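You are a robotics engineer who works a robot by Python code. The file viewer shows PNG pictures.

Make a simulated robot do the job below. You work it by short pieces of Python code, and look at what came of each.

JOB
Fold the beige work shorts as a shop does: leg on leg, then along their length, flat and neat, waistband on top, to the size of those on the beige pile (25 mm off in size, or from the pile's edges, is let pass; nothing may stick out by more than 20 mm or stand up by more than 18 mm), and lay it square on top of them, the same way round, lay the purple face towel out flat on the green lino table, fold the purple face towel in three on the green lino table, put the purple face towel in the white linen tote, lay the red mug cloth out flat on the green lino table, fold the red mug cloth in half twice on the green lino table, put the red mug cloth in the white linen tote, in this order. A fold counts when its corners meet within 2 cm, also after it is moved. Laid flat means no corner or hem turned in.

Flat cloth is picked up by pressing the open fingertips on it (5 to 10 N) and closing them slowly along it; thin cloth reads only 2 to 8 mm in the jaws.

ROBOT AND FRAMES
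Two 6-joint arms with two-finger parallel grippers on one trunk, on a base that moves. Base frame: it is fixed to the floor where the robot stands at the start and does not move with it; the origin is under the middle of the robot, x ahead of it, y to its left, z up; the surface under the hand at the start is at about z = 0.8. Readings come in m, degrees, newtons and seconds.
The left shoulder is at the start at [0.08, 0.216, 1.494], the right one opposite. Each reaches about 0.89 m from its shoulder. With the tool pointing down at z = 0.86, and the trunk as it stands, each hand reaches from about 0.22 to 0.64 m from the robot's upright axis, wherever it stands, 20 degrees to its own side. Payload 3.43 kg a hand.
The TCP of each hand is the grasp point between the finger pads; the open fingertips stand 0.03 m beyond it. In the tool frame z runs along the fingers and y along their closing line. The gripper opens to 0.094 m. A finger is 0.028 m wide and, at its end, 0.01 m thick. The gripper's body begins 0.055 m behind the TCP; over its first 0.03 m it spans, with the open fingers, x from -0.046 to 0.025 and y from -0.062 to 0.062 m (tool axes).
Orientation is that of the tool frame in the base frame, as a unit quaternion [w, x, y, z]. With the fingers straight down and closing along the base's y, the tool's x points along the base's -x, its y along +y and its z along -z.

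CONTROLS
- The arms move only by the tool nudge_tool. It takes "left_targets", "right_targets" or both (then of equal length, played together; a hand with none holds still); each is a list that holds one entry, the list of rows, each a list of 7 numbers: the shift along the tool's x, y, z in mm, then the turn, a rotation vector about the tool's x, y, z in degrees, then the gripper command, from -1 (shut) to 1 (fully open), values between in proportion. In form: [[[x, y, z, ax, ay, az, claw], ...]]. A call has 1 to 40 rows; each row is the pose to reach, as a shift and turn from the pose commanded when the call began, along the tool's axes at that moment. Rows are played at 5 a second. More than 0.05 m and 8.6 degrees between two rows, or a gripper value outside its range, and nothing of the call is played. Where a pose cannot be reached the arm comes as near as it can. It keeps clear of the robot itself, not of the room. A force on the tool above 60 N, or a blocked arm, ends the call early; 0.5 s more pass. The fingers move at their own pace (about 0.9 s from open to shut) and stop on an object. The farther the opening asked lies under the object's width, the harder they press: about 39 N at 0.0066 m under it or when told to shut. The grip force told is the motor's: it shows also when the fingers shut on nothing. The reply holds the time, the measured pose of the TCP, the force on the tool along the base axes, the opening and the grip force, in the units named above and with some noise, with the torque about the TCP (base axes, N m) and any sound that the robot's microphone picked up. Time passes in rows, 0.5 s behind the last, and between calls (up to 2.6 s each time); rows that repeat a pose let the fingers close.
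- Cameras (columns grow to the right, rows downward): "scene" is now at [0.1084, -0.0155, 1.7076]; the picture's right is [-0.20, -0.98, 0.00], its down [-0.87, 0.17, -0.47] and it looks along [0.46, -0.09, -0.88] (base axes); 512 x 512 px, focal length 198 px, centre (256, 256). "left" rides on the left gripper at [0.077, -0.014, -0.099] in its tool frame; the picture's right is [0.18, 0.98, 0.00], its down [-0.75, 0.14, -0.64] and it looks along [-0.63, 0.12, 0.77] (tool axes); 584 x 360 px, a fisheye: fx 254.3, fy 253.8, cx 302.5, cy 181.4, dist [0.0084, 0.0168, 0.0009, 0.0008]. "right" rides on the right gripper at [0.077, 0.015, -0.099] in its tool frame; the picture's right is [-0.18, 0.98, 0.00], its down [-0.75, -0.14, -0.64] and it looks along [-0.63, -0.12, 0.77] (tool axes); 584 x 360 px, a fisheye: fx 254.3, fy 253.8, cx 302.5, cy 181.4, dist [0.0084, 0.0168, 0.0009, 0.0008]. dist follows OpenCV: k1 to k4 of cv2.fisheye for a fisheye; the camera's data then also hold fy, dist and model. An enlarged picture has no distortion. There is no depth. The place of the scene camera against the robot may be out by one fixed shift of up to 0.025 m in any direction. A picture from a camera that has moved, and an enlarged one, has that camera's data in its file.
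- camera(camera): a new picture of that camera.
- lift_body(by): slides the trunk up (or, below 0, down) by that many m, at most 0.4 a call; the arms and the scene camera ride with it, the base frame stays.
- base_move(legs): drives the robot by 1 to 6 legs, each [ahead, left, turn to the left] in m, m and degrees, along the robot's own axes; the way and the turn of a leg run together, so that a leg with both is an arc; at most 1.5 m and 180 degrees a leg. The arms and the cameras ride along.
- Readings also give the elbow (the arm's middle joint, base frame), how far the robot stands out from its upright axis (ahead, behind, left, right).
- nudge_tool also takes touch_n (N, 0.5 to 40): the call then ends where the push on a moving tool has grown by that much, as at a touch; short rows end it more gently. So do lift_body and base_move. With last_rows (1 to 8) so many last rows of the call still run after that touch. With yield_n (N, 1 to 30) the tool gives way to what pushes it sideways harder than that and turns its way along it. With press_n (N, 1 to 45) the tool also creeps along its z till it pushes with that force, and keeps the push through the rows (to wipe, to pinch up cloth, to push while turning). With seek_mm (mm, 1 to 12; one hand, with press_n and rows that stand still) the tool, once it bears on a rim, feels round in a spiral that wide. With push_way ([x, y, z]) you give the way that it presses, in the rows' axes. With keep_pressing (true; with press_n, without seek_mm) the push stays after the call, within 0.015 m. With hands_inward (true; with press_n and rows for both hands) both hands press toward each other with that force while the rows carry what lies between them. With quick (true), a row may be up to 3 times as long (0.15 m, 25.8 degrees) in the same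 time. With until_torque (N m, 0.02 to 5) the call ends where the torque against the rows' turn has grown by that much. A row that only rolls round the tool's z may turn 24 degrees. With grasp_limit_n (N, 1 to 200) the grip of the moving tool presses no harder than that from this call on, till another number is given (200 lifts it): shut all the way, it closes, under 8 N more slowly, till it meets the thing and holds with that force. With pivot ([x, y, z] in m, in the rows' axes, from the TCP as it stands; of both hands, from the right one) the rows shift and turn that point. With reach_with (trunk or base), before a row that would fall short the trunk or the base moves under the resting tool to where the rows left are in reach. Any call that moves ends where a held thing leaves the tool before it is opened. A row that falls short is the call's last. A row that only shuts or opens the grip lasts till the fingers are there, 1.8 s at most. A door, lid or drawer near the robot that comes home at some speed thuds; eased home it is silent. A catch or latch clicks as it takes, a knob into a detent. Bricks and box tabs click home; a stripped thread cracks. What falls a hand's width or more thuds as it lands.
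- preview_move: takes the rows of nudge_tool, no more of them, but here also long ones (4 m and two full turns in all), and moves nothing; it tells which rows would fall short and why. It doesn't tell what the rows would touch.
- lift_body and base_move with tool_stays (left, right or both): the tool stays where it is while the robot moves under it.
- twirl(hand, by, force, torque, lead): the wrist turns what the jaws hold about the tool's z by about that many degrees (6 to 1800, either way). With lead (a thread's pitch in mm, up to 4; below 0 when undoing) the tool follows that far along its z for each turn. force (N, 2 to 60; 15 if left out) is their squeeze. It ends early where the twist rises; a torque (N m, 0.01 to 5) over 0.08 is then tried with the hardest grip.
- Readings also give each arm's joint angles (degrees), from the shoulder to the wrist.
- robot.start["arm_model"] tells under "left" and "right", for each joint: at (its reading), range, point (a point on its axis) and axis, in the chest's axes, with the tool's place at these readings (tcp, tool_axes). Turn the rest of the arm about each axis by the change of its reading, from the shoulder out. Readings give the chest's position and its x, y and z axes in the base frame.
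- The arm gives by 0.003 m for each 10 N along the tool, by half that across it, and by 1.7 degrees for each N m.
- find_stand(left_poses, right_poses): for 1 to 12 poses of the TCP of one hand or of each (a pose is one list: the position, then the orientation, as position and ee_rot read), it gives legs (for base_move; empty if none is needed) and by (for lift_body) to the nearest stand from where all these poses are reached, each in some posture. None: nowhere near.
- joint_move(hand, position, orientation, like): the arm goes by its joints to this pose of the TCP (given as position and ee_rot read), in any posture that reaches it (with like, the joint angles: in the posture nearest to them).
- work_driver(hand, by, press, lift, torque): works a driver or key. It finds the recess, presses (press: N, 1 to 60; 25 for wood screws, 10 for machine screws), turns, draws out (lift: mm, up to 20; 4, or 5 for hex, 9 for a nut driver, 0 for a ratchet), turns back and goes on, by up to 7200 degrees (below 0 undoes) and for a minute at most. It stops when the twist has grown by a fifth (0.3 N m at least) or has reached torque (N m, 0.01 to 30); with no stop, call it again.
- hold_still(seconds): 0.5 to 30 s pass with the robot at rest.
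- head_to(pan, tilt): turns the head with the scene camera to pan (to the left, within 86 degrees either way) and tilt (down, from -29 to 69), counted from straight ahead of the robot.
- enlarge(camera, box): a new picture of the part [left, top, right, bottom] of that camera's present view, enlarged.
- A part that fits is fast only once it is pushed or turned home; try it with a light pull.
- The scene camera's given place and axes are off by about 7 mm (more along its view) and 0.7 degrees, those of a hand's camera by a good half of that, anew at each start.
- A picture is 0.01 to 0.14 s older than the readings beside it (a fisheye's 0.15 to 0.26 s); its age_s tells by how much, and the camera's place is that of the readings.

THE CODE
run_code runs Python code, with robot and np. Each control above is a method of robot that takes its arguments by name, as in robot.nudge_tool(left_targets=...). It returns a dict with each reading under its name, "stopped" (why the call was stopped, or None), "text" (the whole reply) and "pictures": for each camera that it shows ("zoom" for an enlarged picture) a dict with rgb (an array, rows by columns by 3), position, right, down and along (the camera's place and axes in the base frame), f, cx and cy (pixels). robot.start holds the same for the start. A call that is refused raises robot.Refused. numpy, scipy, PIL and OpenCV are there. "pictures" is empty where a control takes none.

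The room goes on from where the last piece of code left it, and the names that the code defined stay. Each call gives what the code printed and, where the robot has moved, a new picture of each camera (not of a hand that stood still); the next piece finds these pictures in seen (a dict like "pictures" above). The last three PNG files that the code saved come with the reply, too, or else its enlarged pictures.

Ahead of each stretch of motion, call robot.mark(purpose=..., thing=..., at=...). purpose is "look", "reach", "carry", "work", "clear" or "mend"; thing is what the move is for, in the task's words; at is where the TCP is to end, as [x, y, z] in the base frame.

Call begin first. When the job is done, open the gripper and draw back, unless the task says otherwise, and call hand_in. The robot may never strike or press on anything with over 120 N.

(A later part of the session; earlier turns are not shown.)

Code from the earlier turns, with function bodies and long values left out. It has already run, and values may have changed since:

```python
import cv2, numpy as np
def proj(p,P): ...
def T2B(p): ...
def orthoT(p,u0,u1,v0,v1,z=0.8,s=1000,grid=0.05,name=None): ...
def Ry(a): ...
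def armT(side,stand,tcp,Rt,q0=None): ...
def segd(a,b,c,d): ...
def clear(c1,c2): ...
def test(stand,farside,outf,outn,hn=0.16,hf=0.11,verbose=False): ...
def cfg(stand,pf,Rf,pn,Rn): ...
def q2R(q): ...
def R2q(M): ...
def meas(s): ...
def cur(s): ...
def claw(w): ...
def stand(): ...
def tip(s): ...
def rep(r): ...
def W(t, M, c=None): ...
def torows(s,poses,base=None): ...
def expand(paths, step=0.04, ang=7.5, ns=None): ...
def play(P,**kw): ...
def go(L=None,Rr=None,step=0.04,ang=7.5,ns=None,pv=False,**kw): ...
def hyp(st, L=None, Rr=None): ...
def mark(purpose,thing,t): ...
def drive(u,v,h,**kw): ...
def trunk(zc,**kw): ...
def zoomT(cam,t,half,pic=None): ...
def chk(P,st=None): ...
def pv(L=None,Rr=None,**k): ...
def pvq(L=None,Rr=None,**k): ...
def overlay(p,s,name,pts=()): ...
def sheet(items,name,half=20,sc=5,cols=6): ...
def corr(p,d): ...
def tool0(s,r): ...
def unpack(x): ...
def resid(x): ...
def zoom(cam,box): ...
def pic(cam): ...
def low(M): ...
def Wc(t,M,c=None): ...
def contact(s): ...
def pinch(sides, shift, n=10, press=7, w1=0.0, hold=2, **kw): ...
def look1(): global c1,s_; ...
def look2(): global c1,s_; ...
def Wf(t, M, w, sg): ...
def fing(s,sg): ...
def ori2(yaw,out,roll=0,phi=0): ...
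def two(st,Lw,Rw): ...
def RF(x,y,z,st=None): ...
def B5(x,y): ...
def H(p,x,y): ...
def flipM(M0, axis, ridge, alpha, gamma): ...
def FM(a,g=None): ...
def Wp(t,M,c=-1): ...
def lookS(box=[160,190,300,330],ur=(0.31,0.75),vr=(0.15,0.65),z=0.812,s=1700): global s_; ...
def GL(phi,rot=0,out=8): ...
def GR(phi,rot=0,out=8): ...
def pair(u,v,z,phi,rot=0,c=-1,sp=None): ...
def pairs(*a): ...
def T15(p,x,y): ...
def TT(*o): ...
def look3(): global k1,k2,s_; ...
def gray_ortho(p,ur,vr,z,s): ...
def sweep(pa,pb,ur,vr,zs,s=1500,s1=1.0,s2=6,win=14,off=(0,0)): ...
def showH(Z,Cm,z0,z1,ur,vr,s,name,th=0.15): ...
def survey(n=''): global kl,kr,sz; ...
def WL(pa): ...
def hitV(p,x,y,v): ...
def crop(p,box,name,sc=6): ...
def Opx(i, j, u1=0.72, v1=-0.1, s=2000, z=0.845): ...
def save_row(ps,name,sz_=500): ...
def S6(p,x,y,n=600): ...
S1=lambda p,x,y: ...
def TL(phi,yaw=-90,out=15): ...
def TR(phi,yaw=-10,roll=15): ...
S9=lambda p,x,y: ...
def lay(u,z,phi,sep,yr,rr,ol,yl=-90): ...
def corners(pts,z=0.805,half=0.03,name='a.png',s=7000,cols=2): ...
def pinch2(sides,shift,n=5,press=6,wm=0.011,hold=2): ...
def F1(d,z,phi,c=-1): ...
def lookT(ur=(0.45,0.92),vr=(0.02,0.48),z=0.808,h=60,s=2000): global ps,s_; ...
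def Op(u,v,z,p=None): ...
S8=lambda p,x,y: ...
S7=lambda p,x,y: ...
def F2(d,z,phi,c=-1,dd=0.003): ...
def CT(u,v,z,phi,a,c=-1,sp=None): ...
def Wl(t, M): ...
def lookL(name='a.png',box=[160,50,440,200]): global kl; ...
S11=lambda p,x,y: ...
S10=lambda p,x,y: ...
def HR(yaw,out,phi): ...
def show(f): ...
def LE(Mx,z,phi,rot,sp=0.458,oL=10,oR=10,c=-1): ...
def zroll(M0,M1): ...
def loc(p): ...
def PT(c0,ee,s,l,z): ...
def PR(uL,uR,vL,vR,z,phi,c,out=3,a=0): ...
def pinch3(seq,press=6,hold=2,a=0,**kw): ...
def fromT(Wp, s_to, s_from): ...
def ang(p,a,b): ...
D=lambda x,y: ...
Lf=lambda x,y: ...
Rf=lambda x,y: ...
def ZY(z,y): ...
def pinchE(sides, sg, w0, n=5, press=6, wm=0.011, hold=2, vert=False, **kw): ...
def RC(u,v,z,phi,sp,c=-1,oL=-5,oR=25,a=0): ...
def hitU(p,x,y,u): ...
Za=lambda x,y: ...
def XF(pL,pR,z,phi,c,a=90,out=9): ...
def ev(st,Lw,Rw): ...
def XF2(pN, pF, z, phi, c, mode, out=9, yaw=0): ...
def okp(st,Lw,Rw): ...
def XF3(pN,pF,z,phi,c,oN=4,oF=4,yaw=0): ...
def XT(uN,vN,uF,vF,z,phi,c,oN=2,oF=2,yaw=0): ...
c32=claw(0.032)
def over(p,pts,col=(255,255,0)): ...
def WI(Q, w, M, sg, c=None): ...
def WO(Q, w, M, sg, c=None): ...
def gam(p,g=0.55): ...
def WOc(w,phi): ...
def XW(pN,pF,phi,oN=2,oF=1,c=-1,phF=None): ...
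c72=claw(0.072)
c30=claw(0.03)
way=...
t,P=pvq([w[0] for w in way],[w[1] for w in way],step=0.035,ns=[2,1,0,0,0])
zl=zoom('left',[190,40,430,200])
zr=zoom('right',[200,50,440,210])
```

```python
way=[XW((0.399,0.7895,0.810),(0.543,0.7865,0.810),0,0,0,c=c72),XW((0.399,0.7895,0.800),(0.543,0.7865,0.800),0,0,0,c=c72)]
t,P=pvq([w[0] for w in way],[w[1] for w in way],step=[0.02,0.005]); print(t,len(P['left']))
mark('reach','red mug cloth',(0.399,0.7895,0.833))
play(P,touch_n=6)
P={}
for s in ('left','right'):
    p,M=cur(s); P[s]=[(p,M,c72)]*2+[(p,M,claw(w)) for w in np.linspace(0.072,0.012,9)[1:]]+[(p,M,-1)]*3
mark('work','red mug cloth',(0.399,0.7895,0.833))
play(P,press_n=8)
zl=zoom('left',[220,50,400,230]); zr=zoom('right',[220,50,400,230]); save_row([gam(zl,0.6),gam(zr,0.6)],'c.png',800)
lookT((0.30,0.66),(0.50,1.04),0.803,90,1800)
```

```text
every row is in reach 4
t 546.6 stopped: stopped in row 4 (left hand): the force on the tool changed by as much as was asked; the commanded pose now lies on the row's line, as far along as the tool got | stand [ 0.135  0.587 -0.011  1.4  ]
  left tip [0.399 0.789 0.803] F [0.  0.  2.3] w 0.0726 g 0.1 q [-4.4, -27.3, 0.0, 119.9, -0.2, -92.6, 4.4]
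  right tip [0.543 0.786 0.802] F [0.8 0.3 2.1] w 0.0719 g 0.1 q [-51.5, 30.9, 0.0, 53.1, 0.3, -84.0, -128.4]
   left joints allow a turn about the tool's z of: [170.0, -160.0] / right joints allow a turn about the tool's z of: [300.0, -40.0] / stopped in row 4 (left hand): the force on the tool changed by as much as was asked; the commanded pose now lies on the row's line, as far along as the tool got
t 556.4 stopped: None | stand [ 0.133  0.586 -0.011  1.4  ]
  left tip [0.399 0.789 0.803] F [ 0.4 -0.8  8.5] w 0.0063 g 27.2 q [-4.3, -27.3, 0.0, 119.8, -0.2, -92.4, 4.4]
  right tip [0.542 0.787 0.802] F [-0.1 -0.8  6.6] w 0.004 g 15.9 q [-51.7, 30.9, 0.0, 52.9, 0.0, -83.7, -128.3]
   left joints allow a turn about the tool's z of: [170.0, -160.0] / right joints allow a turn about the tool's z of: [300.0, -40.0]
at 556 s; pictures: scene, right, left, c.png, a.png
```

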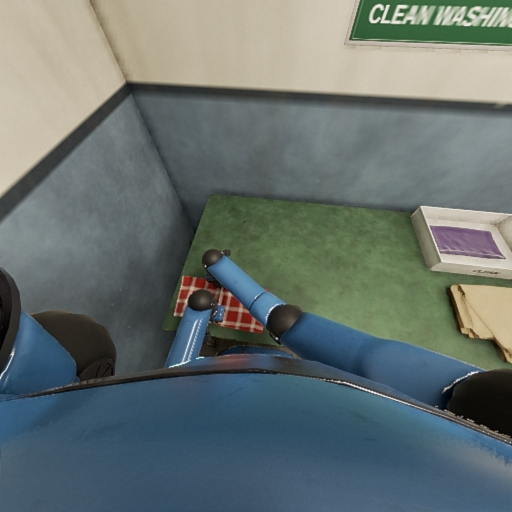

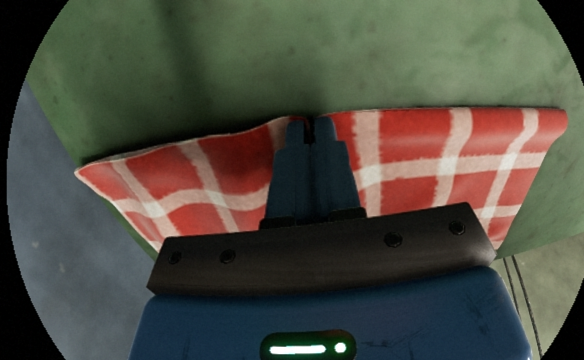

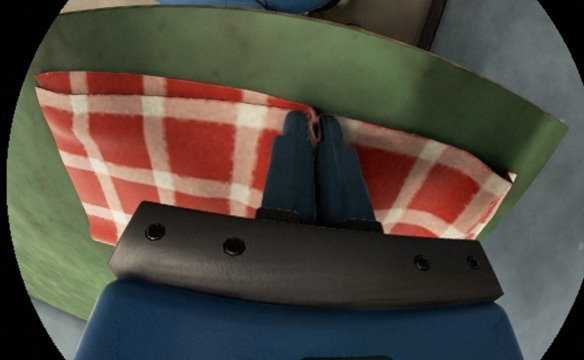

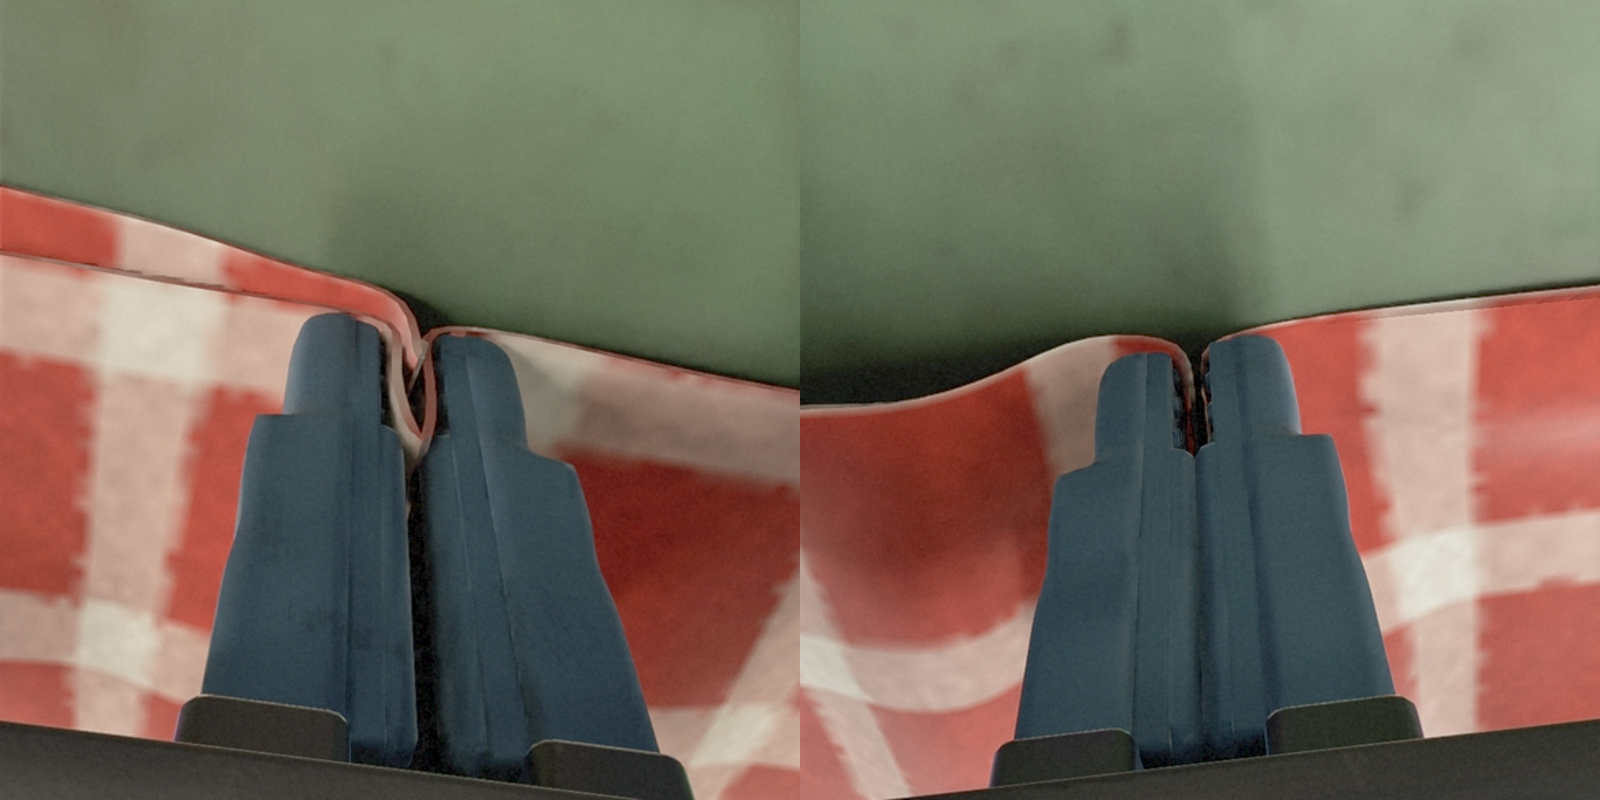

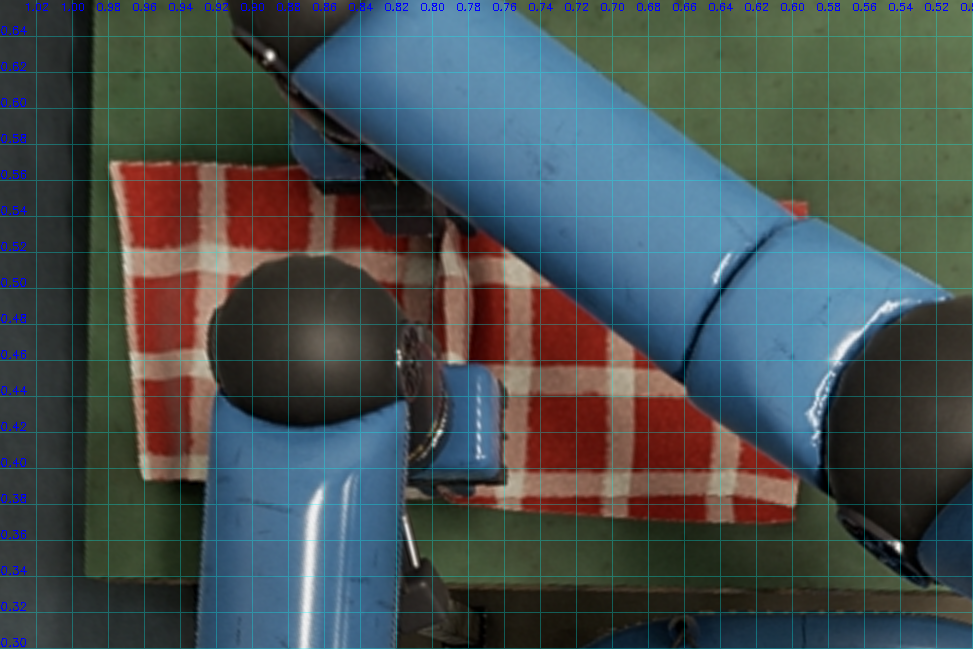

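```python
mark('work','red mug cloth',(0.399,0.789,0.923))
trunk(1.49)
zl=zoom('left',[130,10,500,240]); zr=zoom('right',[110,10,500,240]); save_row([gam(zl,0.7),gam(zr,0.7)],'c.png',800)
z1=zoom('left',[270,70,360,160]); z2=zoom('right',[265,70,355,160]); save_row([gam(z1,0.6),gam(z2,0.6)],'b.png',700)
```

```text
t 558.1 stopped: None | stand [ 0.135  0.587 -0.011  1.49 ]
  left tip [0.399 0.79  0.89 ] F [ 1.1 -1.4  0.4] w 0.0063 g 27.3 q [-4.1, -27.4, 0.0, 119.3, -0.1, -92.0, 4.2]
  right tip [0.543 0.786 0.888] F [-0.1  1.2  0.8] w 0.004 g 15.1 q [-51.7, 31.0, 0.0, 52.1, 0.0, -83.0, -128.3]
at 558 s; pictures: scene, right, left, c.png, b.png
```

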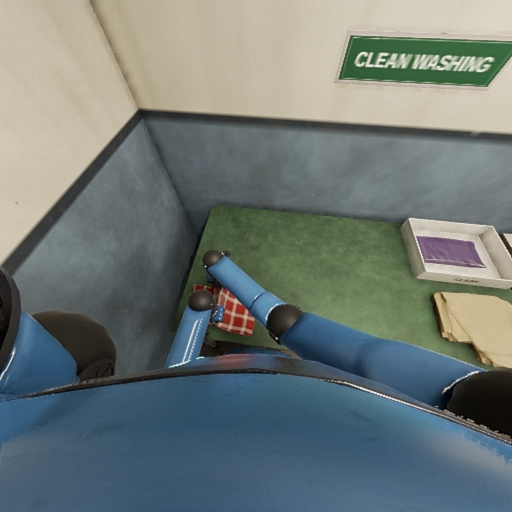

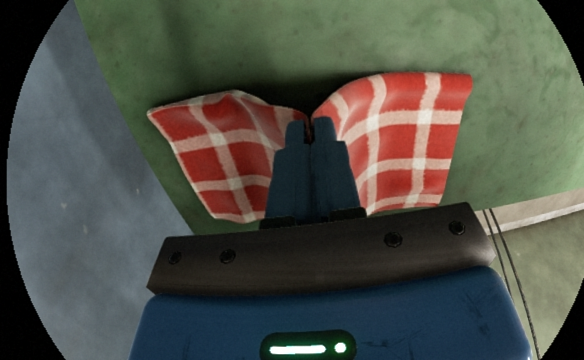

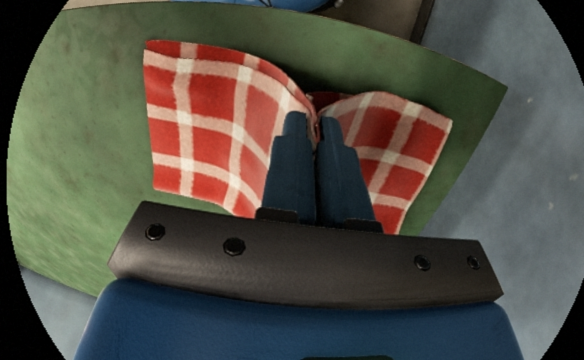

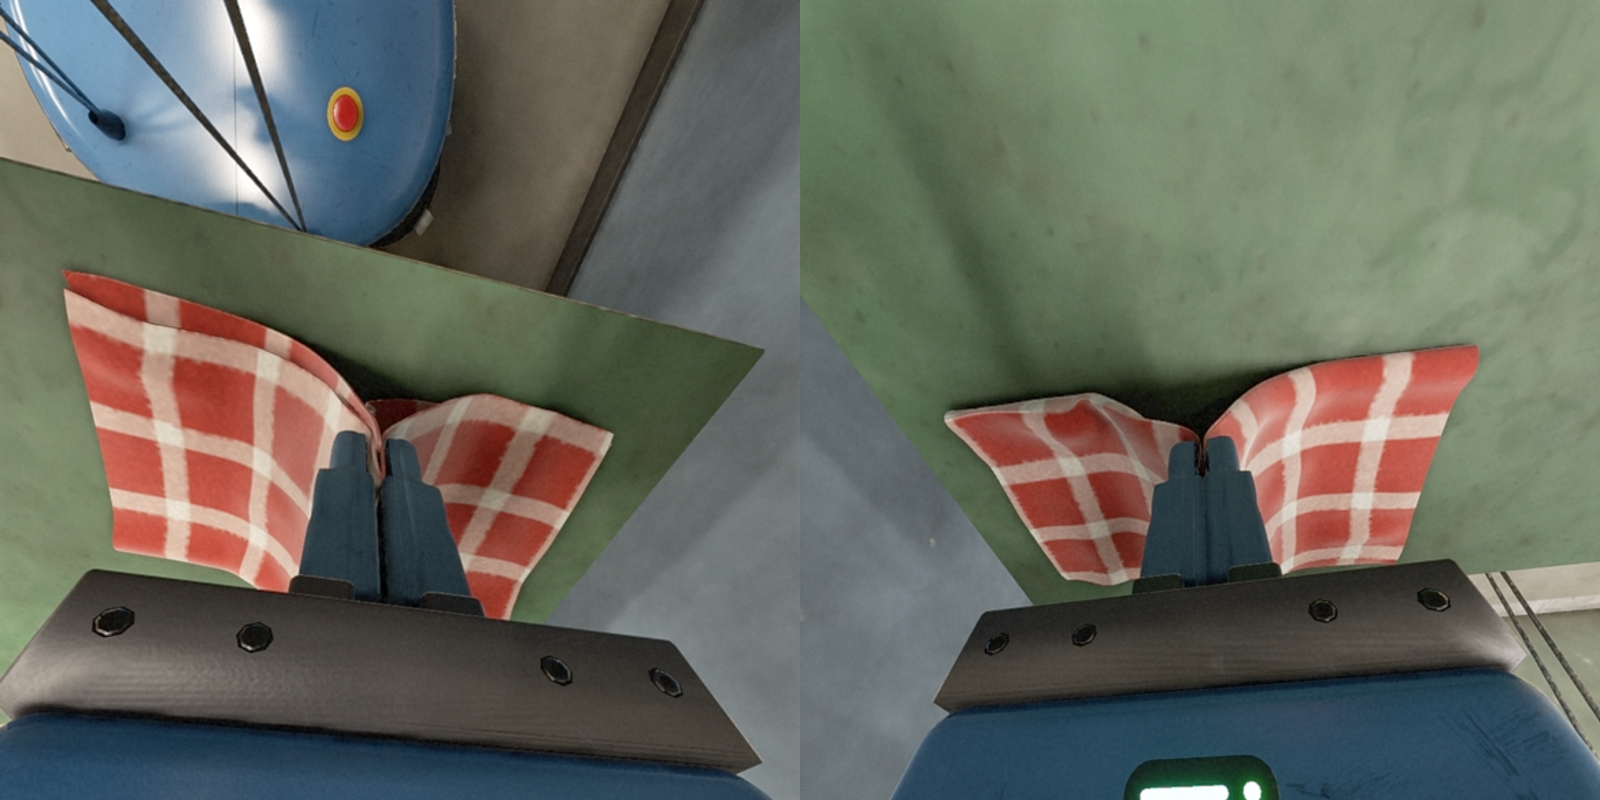

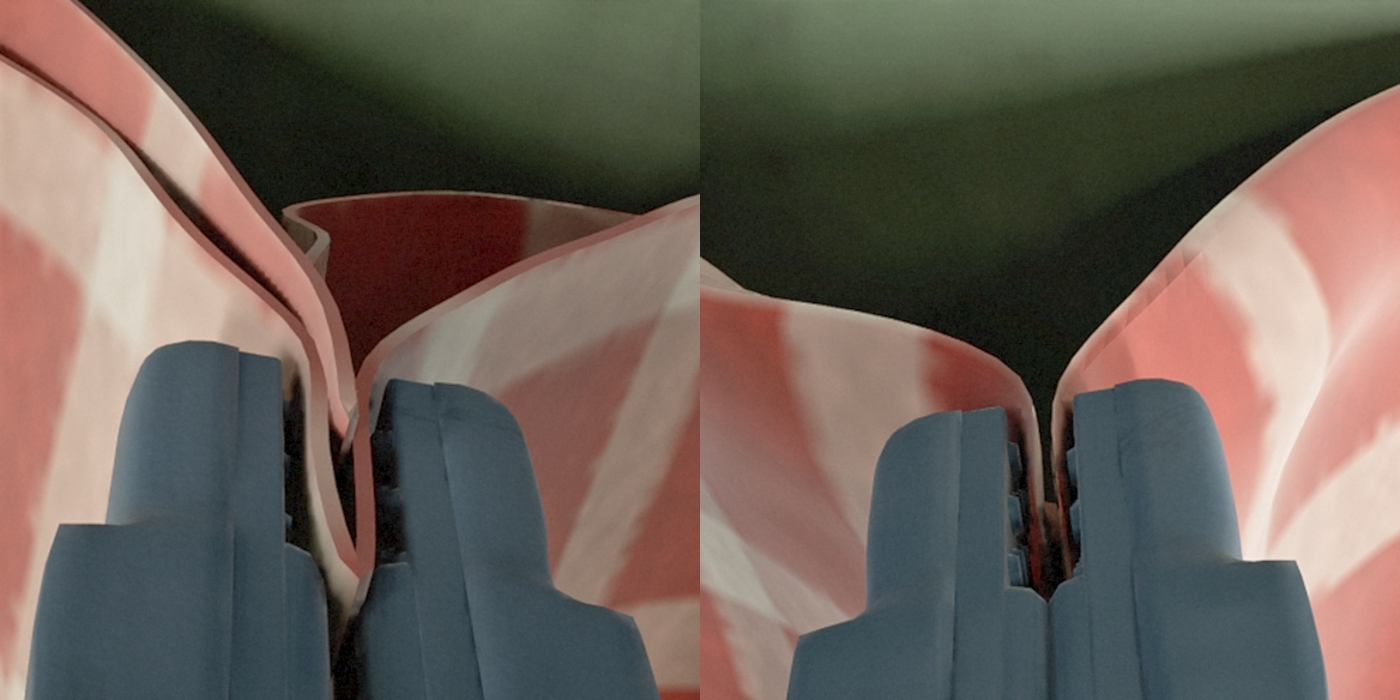

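```python
z1=zoom('left',[380,80,470,170]); z2=zoom('right',[190,160,290,240])
ps=pic('scene'); x,y=proj(ps,T2B([0.47,0.90,0.81])); z3=zoom('scene',[x-22,y-22,x+22,y+22])
save_row([gam(z1,0.6),gam(z2,0.6),gam(z3,0.7)],'b.png',620)
z4=zoom('left',[285,75,355,145]); save_row([gam(z4,0.45)],'c.png',1000)
```

```text
at 558 s; pictures: b.png, c.png
```

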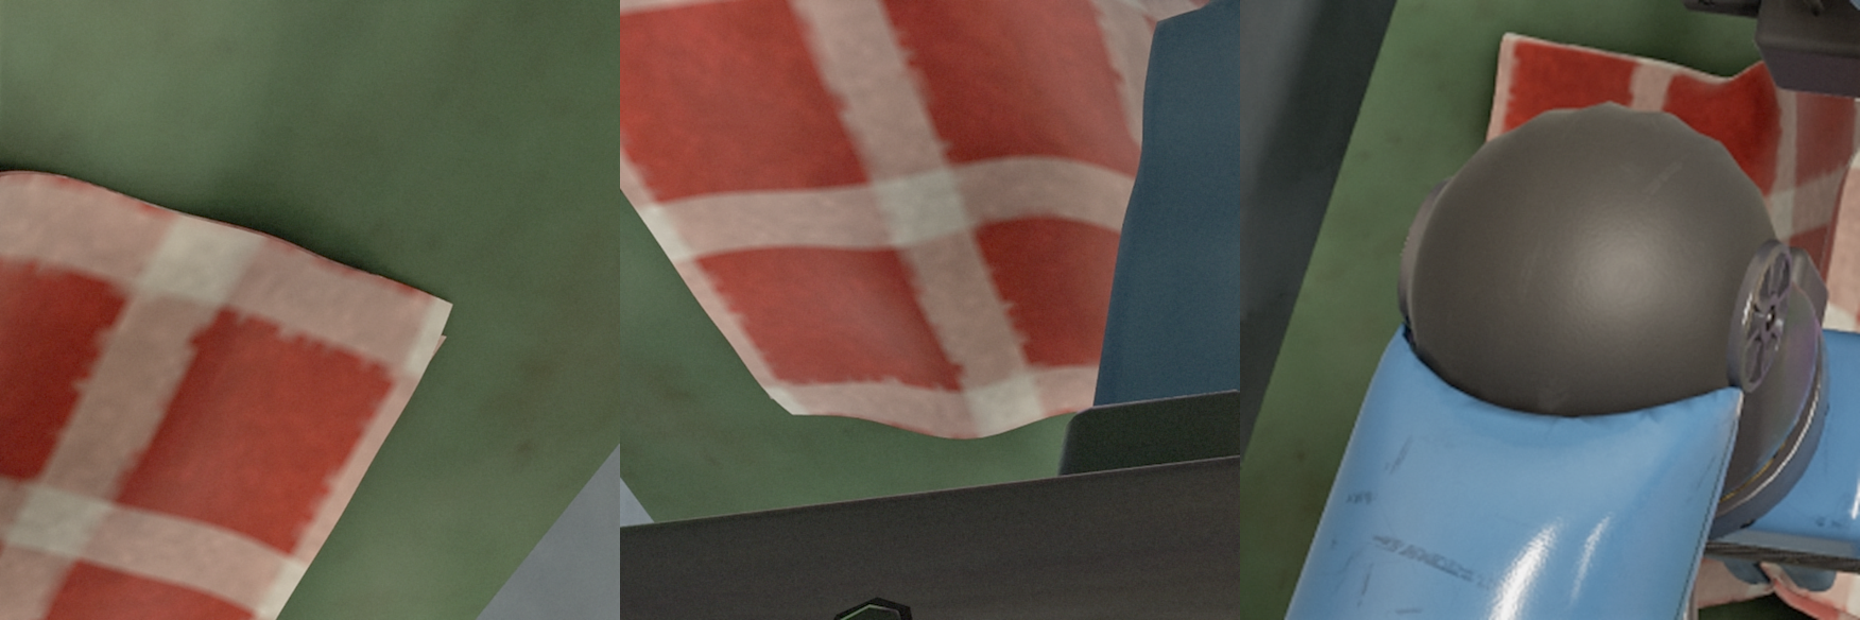

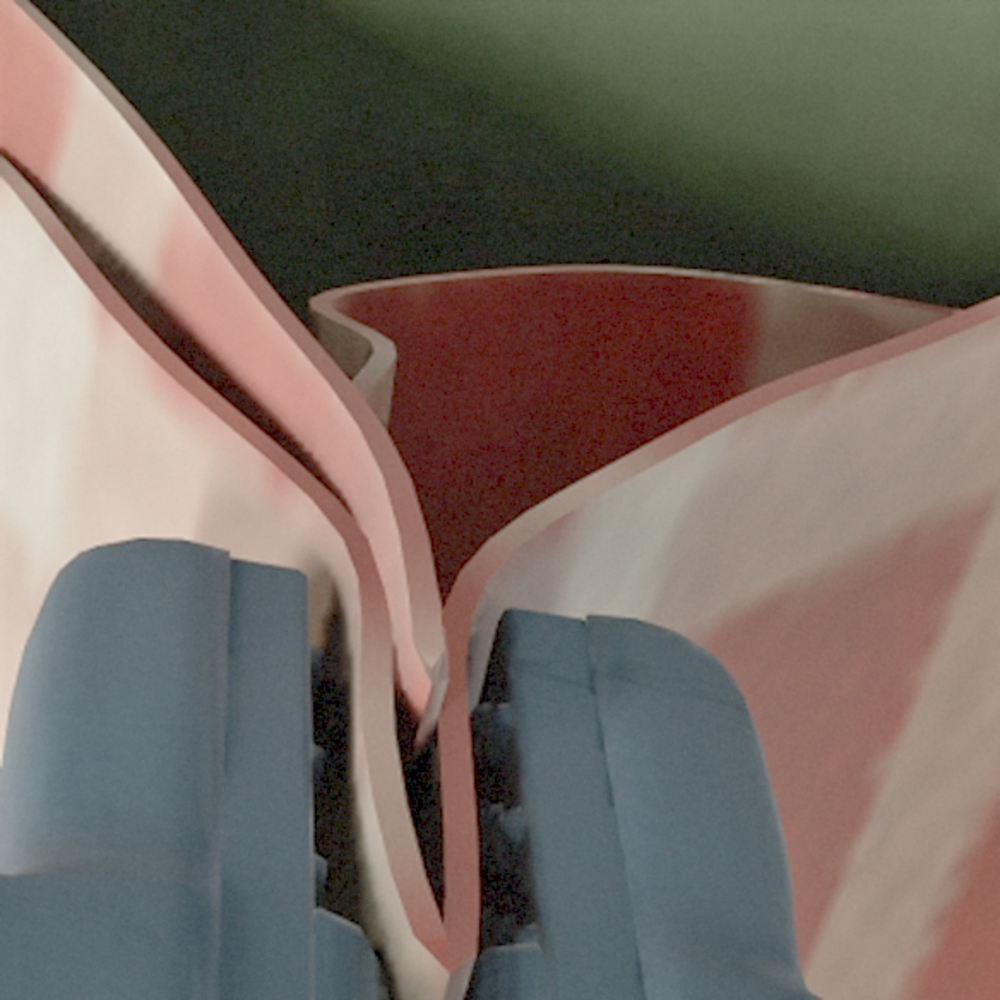

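```python
mark('mend','red mug cloth',(0.399,0.789,0.845))
trunk(1.415)
lookT((0.30,0.66),(0.50,1.04),0.803,90,1800)
```

```text
t 559.5 stopped: None | stand [ 0.134  0.587 -0.011  1.415]
  left tip [0.399 0.789 0.816] F [ 1.6 -2.   0.4] w 0.0063 g 27.6 q [-4.3, -27.4, 0.0, 119.5, -0.2, -92.1, 4.4]
  right tip [0.543 0.786 0.815] F [1.6 1.2 2.2] w 0.004 g 14.7 q [-51.7, 31.0, 0.0, 52.3, 0.0, -83.2, -128.3]
at 560 s; pictures: scene, right, left, a.png
```

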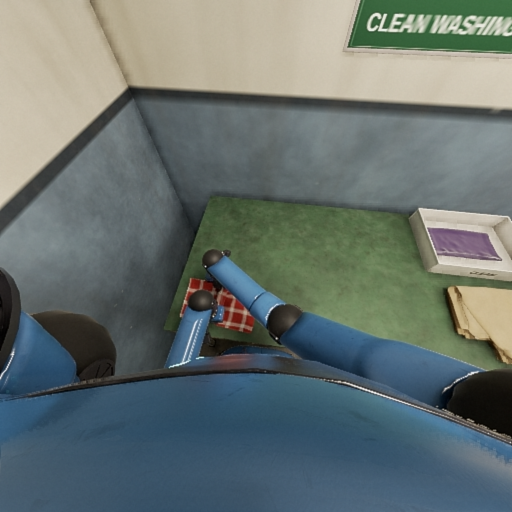

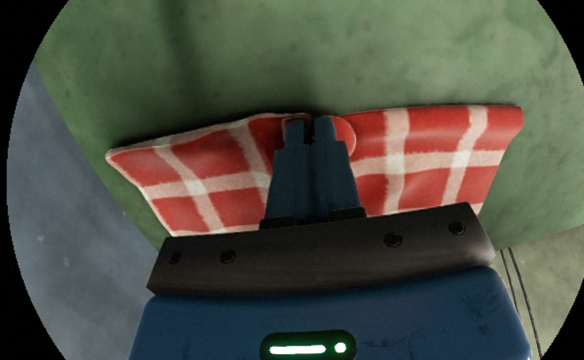

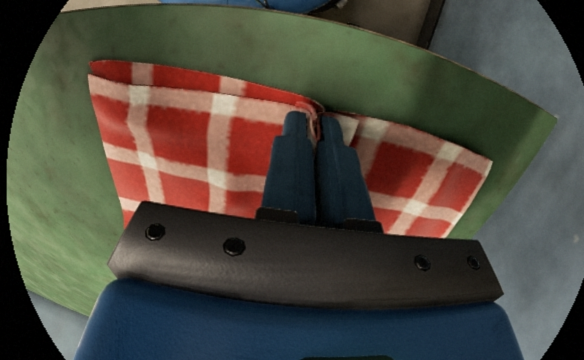

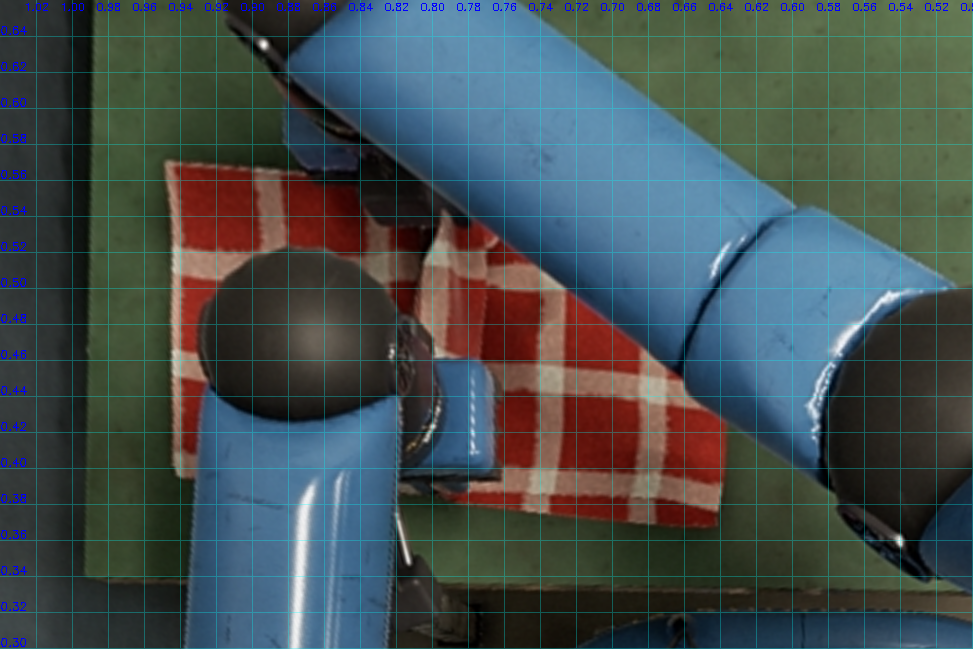

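```python
c80=claw(0.08); c45=claw(0.045)
Lw=[W((0.399,0.789,0.820),GL(0,90,0),c45),W((0.399,0.789,0.832),GL(0,90,0),c45),W((0.402,0.792,0.875),GL(0,82,0),c45),W((0.44,0.815,0.885),GL(0,35,1),c32),W((0.47,0.82,0.88),GL(0,0,2),c32)]
Rw=[W((0.543,0.786,0.819),GR(0,90,0),c45),W((0.543,0.786,0.831),GR(0,90,0),c45),W((0.54,0.778,0.875),GR(0,82,0),c45),W((0.48,0.68,0.86),GR(0,35,0),c80),W((0.452,0.663,0.815),GR(0,0,0),c80)]
t,P=pvq(Lw,Rw,step=0.04,ang=8.4,ns=[2,1,0,0,0]); print(t,len(P['left'])); chk(P)
if t.startswith('every'):
    mark('mend','red mug cloth',(0.452,0.663,0.845))
    play(P)
    zr=zoom('right',[130,20,480,240]); save_row([gam(zr,0.8)],'c.png',800)
    lookT((0.30,0.66),(0.50,1.04),0.803,90,1800)
```

```text
every row is in reach 16
0 [ -4. -27. 120.  -0. -92.   4.] 0.0 [ -52.   31.   53.    0.  -84. -128.] 0.0 clear 0.018 elb 1.08 1.12
1 [ -4. -27. 120.   0. -93.   4.] 0.0 [ -52.   31.   53.    0.  -84. -128.] 0.0 clear 0.018 elb 1.08 1.12
2 [ -4. -27. 122.   0. -95.   4.] 0.0 [ -52.   30.   56.    0.  -87. -128.] 0.0 clear 0.018 elb 1.08 1.12
3 [ -4. -27. 126.   0. -99.  -0.] 0.0 [ -51.   29.   63.    0.  -92. -125.] 0.0 clear 0.018 elb 1.08 1.12
4 [  -3.  -27.  130.    0. -103.   -5.] 0.0 [ -51.   28.   68.    0.  -96. -121.] 0.0 clear 0.019 elb 1.08 1.11
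5 [  -2.  -26.  129.    0. -103.  -14.] 0.0 [ -51.   24.   74.    0.  -98. -113.] 0.0 clear 0.019 elb 1.07 1.10
6 [  -0.  -25.  129.    0. -104.  -23.] 0.0 [ -51.   21.   78.    0.  -99. -106.] 0.0 clear 0.019 elb 1.07 1.09
7 [   1.  -24.  129.    0. -105.  -32.] 0.0 [ -50.   18.   83.    0. -100.  -98.] 0.0 clear 0.017 elb 1.07 1.08
8 [   2.  -22.  128.    1. -105.  -41.] 0.0 [ -50.   15.   87.    0. -101.  -91.] 0.0 clear 0.020 elb 1.07 1.07
9 [   3.  -21.  128.    1. -106.  -50.] 0.0 [ -50.   11.   91.    0. -102.  -83.] 0.0 clear 0.029 elb 1.06 1.07
10 [   4.  -20.  127.    1. -106.  -59.] 0.0 [ -49.    8.   94.    0. -103.  -76.] 0.0 clear 0.042 elb 1.06 1.06
11 [   5.  -19.  126.    1. -107.  -66.] 0.0 [ -50.    7.   94.    0. -101.  -68.] 0.0 clear 0.044 elb 1.06 1.06
12 [   5.  -18.  125.    1. -107.  -73.] 0.0 [ -50.    6.   94.    0. -100.  -61.] 0.0 clear 0.047 elb 1.06 1.06
13 [   5.  -17.  124.    2. -107.  -81.] 0.0 [-50.   5.  93.   0. -98. -54.] 0.0 clear 0.051 elb 1.06 1.06
14 [   6.  -16.  123.    2. -107.  -88.] 0.0 [-51.   4.  93.   0. -97. -46.] 0.0 clear 0.056 elb 1.06 1.06
15 [   6.  -15.  122.    2. -108.  -95.] 0.0 [-51.   3.  92.   0. -96. -39.] 0.0 clear 0.061 elb 1.06 1.06
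t 563.2 stopped: None | stand [ 0.135  0.587 -0.011  1.415]
  left tip [0.47  0.821 0.88 ] F [-1.1 -1.9 -2.1] w 0.0314 g 0.0 q [6.0, -14.8, 0.0, 122.1, 2.1, -107.7, -95.4]
  right tip [0.452 0.663 0.814] F [1.4 1.4 1.9] w 0.0802 g 0.1 q [-51.0, 3.1, 0.0, 92.5, -0.1, -95.6, -38.7]
   left joints allow a turn about the tool's z of: [70.0, -260.0] / right joints allow a turn about the tool's z of: [210.0, -130.0]
at 563 s; pictures: scene, right, left, c.png, a.png
```

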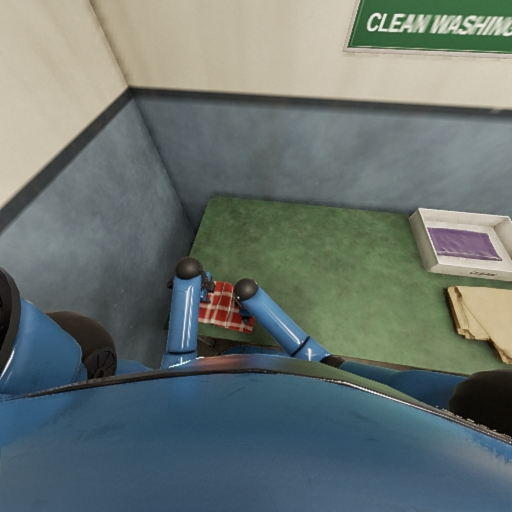

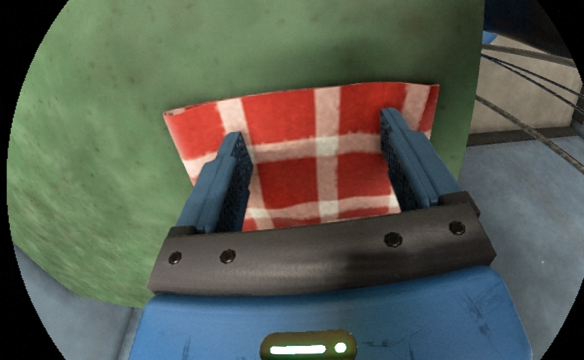

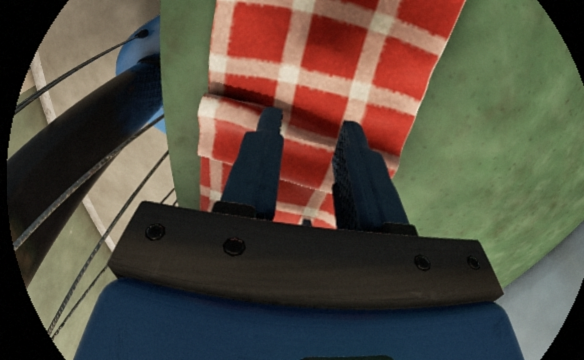

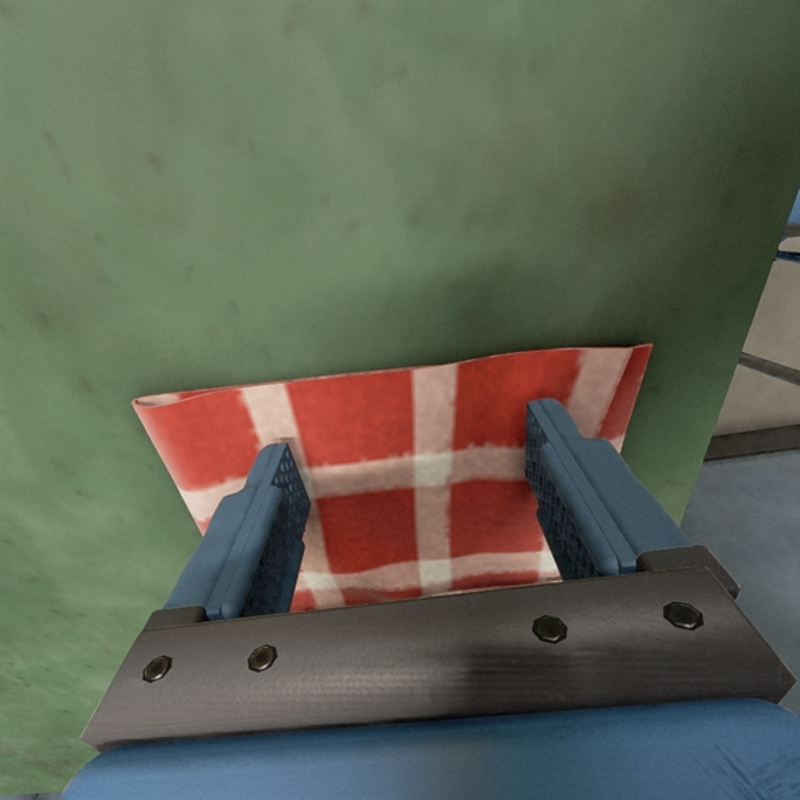

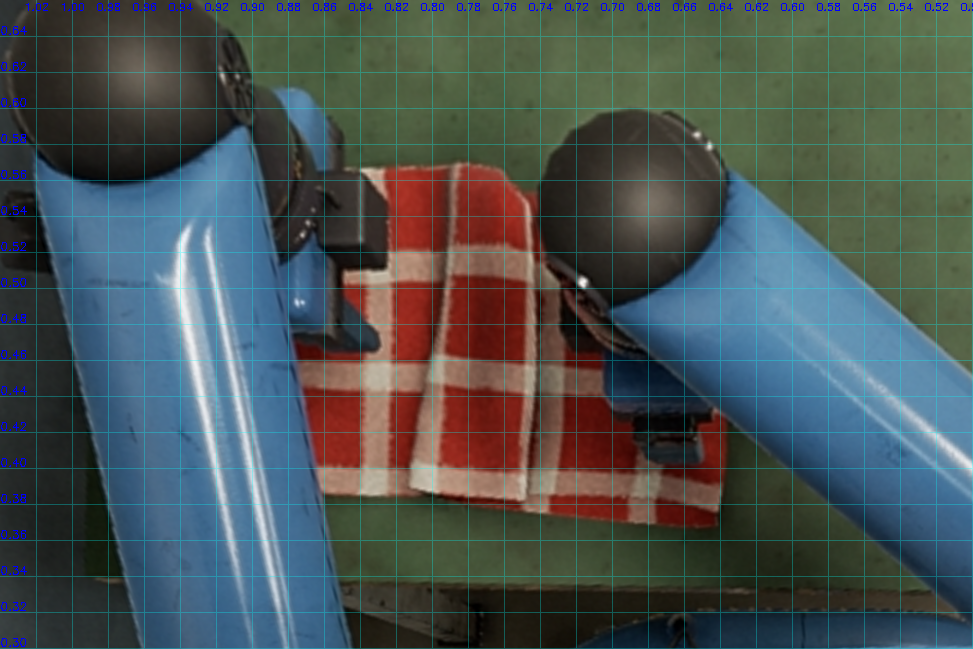

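```python
Lw=[W((0.472,0.86,0.83),GL(0,0,0),c80),W((0.472,0.862,0.809),GL(0,0,0),c80),W((0.472,0.862,0.800),GL(0,0,0),c80)]
Rw=[W((0.452,0.663,0.813),GR(0,0,0),c80),W((0.452,0.663,0.809),GR(0,0,0),c80),W((0.452,0.663,0.800),GR(0,0,0),c80)]
t,P=pvq(Lw[:2],Rw[:2],step=0.03); print(t,len(P['left']))
mark('mend','red mug cloth',(0.472,0.862,0.833))
play(P)
t,P=pvq(Lw[2:],Rw[2:],step=0.005); play(P,touch_n=6)
pl,Ml=cur('left'); pr_,Mr=cur('right'); ds=[0,0.006,0.02,0.04,0.06,0.08,0.10,0.118,0.132,0.142,0.150]
P={'left':[(pl+np.array([0,-max(0,d-0.142),0]),Ml,c80) for d in ds],'right':[(pr_+np.array([0.003*d/0.15,-d,0]),Mr,c80) for d in ds]}
mark('mend','red mug cloth',P['right'][-1][0])
play(P,press_n=6)
lookT((0.30,0.66),(0.42,1.00),0.803,90,1800)
```

```text
every row is in reach 4
t 564.4 stopped: None | stand [ 0.135  0.587 -0.011  1.415]
  left tip [0.473 0.862 0.808] F [ 1.2 -1.5  1.9] w 0.0805 g 0.0 q [12.9, -14.3, 0.0, 108.9, -0.1, -94.7, -103.0]
  right tip [0.452 0.663 0.808] F [0.4 0.7 1.5] w 0.0802 g 0.1 q [-50.9, 3.1, 0.0, 91.4, -0.1, -94.5, -38.9]
   left joints allow a turn about the tool's z of: [70.0, -270.0] / right joints allow a turn about the tool's z of: [210.0, -130.0]
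t 565.5 stopped: stopped in row 2 (right hand): the force on the tool changed by as much as was asked; the commanded pose now lies on the row's line, as far along as the tool got | stand [ 0.135  0.587 -0.011  1.415]
  left tip [0.472 0.862 0.803] F [-1.3 -0.7  0. ] w 0.0805 g 0.0 q [12.9, -14.4, 0.0, 108.0, -0.1, -93.8, -103.0]
  right tip [0.452 0.663 0.803] F [1.2 0.6 2.9] w 0.0802 g 0.1 q [-51.0, 3.2, 0.0, 90.4, -0.1, -93.6, -38.8]
   left joints allow a turn about the tool's z of: [70.0, -270.0] / right joints allow a turn about the tool's z of: [210.0, -130.0] / stopped in row 2 (right hand): the force on the tool changed by as much as was asked; the commanded pose now lies on the row's line, as far along as the tool got
t 568.3 stopped: None | stand [ 0.134  0.587 -0.006  1.415]
  left tip [0.473 0.855 0.802] F [0.4 0.1 5.3] w 0.0805 g 0.0 q [11.3, -14.6, 0.0, 108.0, -0.3, -93.4, -101.3]
  right tip [0.454 0.514 0.803] F [0.1 3.1 6.6] w 0.0802 g 0.1 q [-30.7, -12.2, 0.0, 106.0, 0.0, -93.8, -59.1]
   left joints allow a turn about the tool's z of: [70.0, -270.0] / right joints allow a turn about the tool's z of: [230.0, -110.0]
at 568 s; pictures: scene, right, left, a.png
```

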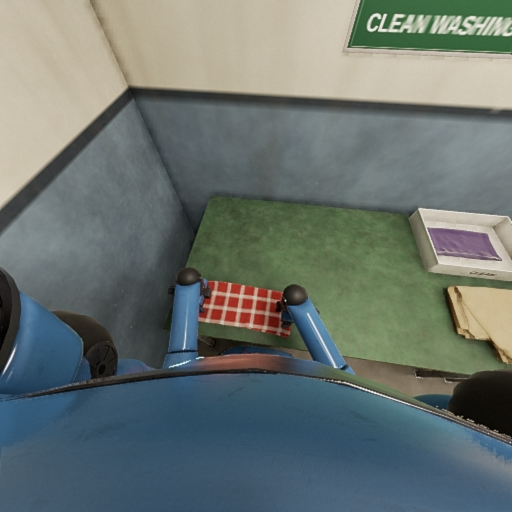

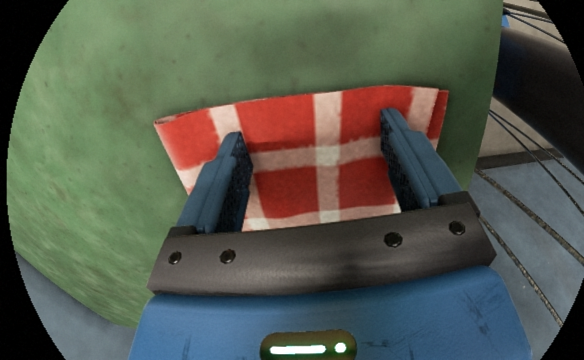

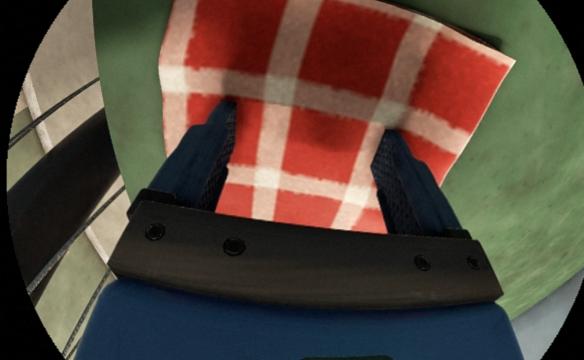

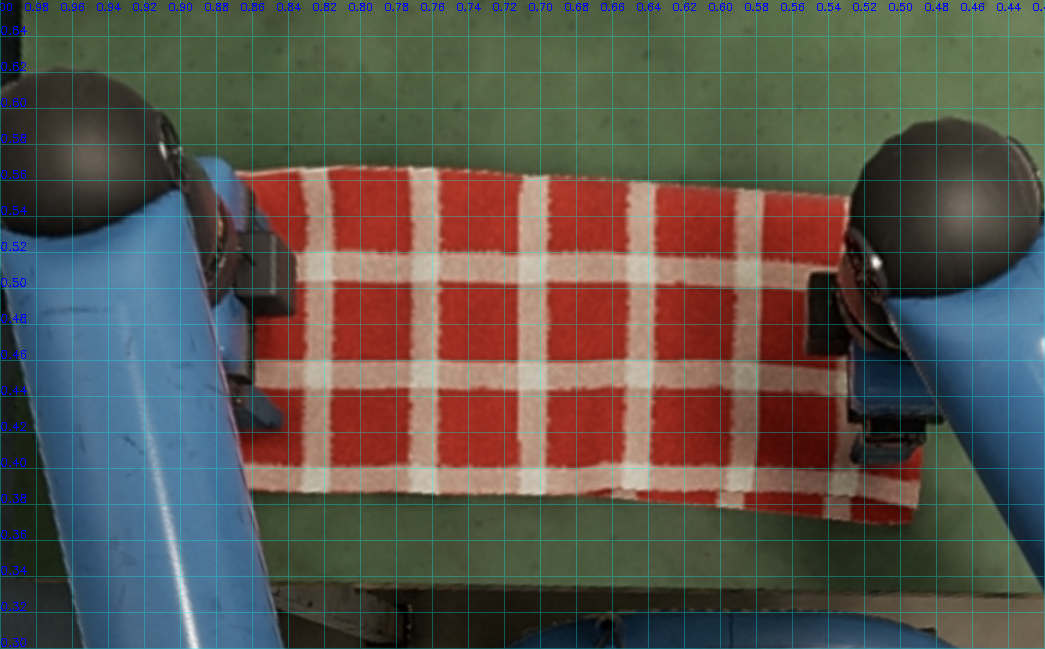

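```python
zr=zoom('right',[140,40,470,220]); orthoT(zr,0.35,0.57,0.46,0.54,0.803,s=4000,grid=0.01,name='a.png')
zl=zoom('left',[130,0,540,200]); orthoT(zl,0.36,0.60,0.86,0.96,0.803,s=4000,grid=0.01,name='b.png')
def XM(pN,pF,ph,oN=2,oF=1,c=-1,phF=None,cN=None):
    return W(np.array(pF),GL(ph if phF is None else phF,-90,oF),c),W(np.array(pN),GR(ph,-90,oN),c if cN is None else cN)
st=stand()
for ph,oN in ((-40,15),(-35,20),(-45,10)):
    L,Rr=XM((0.42,0.46,0.825),(0.533,0.50,0.82),ph,oN,1.5,c32,phF=-3,cN=claw(0.05)); two(st,L,Rr)
    m=(W((0.52,0.66,0.87),GL(0,-45,1),c32),W((0.44,0.47,0.86),GR(ph/2,-45,oN/2),claw(0.05)))
    t,P=pvq([m[0],L],[m[1],Rr],step=0.05,ang=8.5); print(t,len(P['left']))
    p,M,_=Rr; print('cam',p+M@np.array([0.077,0,-0.099]),'body low',min((p+M@np.array([x,y,-0.055]))[2] for x in (-0.046,0.025) for y in (-0.062,0.062)))
```

```text
L [ -44.   16.   77.   -1.  -96. -136.] 0.0 R [ 21. -30. 112.  43. -83. -22.] 0.0 clear 0.067 elb 1.08
right hand would fall short: row 13 (row 13: the arm would meet the robot's body; short by 0.007 m and 7.0 degrees; no clear posture reaches the last pose from here; it d 13
cam [0.312 0.393 0.905] body low 0.8430855754115579
L [ -44.   16.   77.   -1.  -96. -136.] 0.0 R [ 17. -35. 115.  40. -73. -20.] 0.0 clear 0.069 elb 1.08
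right hand would fall short: row 13 (row 13: the arm would meet the robot's body; short by 0.003 m and 3.0 degrees; no clear posture reaches the last pose from here; it d 13
cam [0.304 0.406 0.903] body low 0.8478629446186091
L [ -44.   16.   77.   -1.  -96. -136.] 0.0 R [ 24. -26. 107.  45. -91. -23.] 0.0 clear 0.065 elb 1.08
right hand would fall short: row 13 (row 13: the arm would meet the robot's body; short by 0.006 m and 6.0 degrees; no clear posture reaches the last pose from here; it d 13
cam [0.322 0.38  0.905] body low 0.8372806448944113
at 568 s; pictures: scene, a.png, b.png
```

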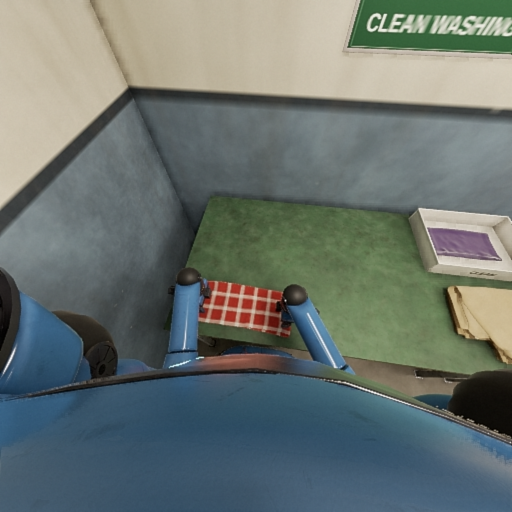

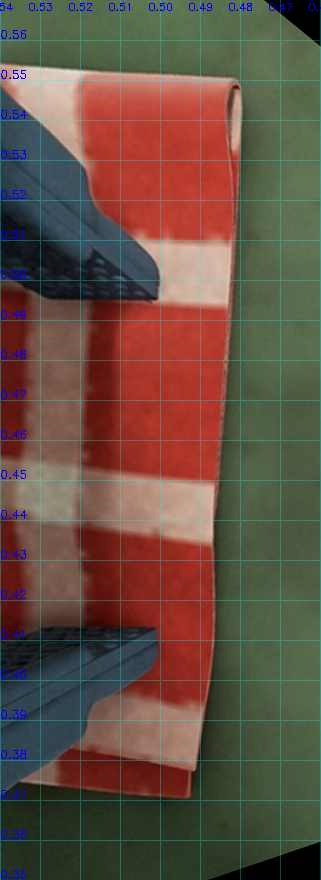

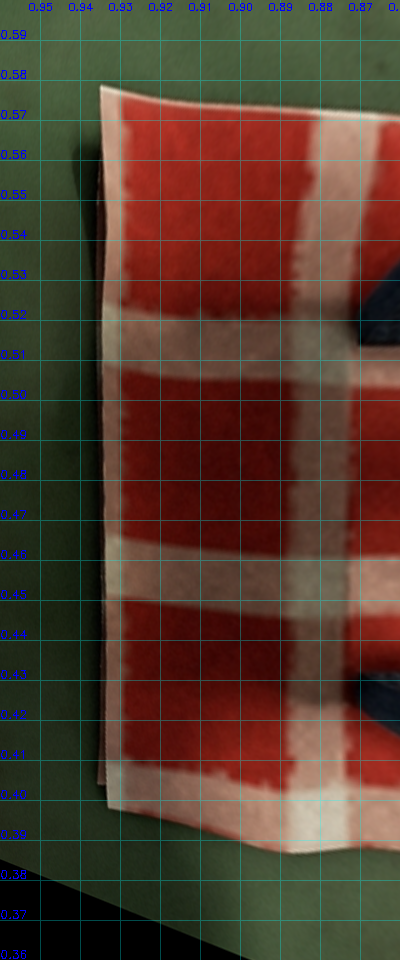

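```python
sH=(st[0],st[1],0,1.485)
for vv,ph,oN in ((0.46,-40,15),(0.46,-36,8),(0.47,-36,12),(0.48,-40,12),(0.49,-45,15)):
    L,Rr=XM((0.42,vv,0.825),(0.533,0.50,0.82),ph,oN,1.5,c32,phF=-3,cN=claw(0.05)); two(sH,L,Rr)
    m=(W((0.52,0.66,0.87),GL(0,-45,1),c32),W((0.44,0.47,0.86),GR(ph/2,-45,oN/2),claw(0.05)))
    t,P=pvq([fromT(m[0],sH,st),fromT(L,sH,st)],[fromT(m[1],sH,st),fromT(Rr,sH,st)],step=0.05,ang=8.5); print(vv,ph,oN,t[:120],len(P['left']))
```

```text
L [ -44.   18.   61.   -1.  -82. -136.] 0.0 R [ 21. -26.  96.  44. -74. -30.] 0.0 clear 0.067 elb 1.15
0.46 -40 15 every row is in reach 13
L [ -44.   18.   61.   -1.  -82. -136.] 0.0 R [ 15. -24.  98.  38. -78. -22.] 0.0 clear 0.056 elb 1.15
0.46 -36 8 every row is in reach 12
L [ -44.   18.   61.   -1.  -82. -136.] 0.0 R [ 13. -27.  99.  40. -72. -22.] 0.0 clear 0.055 elb 1.15
0.47 -36 12 every row is in reach 13
L [ -44.   18.   61.   -1.  -82. -136.] 0.0 R [ 14. -26.  96.  44. -73. -24.] 0.0 clear 0.053 elb 1.15
0.48 -40 12 every row is in reach 13
L [ -44.   18.   61.   -1.  -82. -136.] 0.0 R [ 16. -26.  93.  50. -71. -29.] 0.0 clear 0.056 elb 1.15
0.49 -45 15 every row is in reach 14
at 568 s; pictures: scene
```

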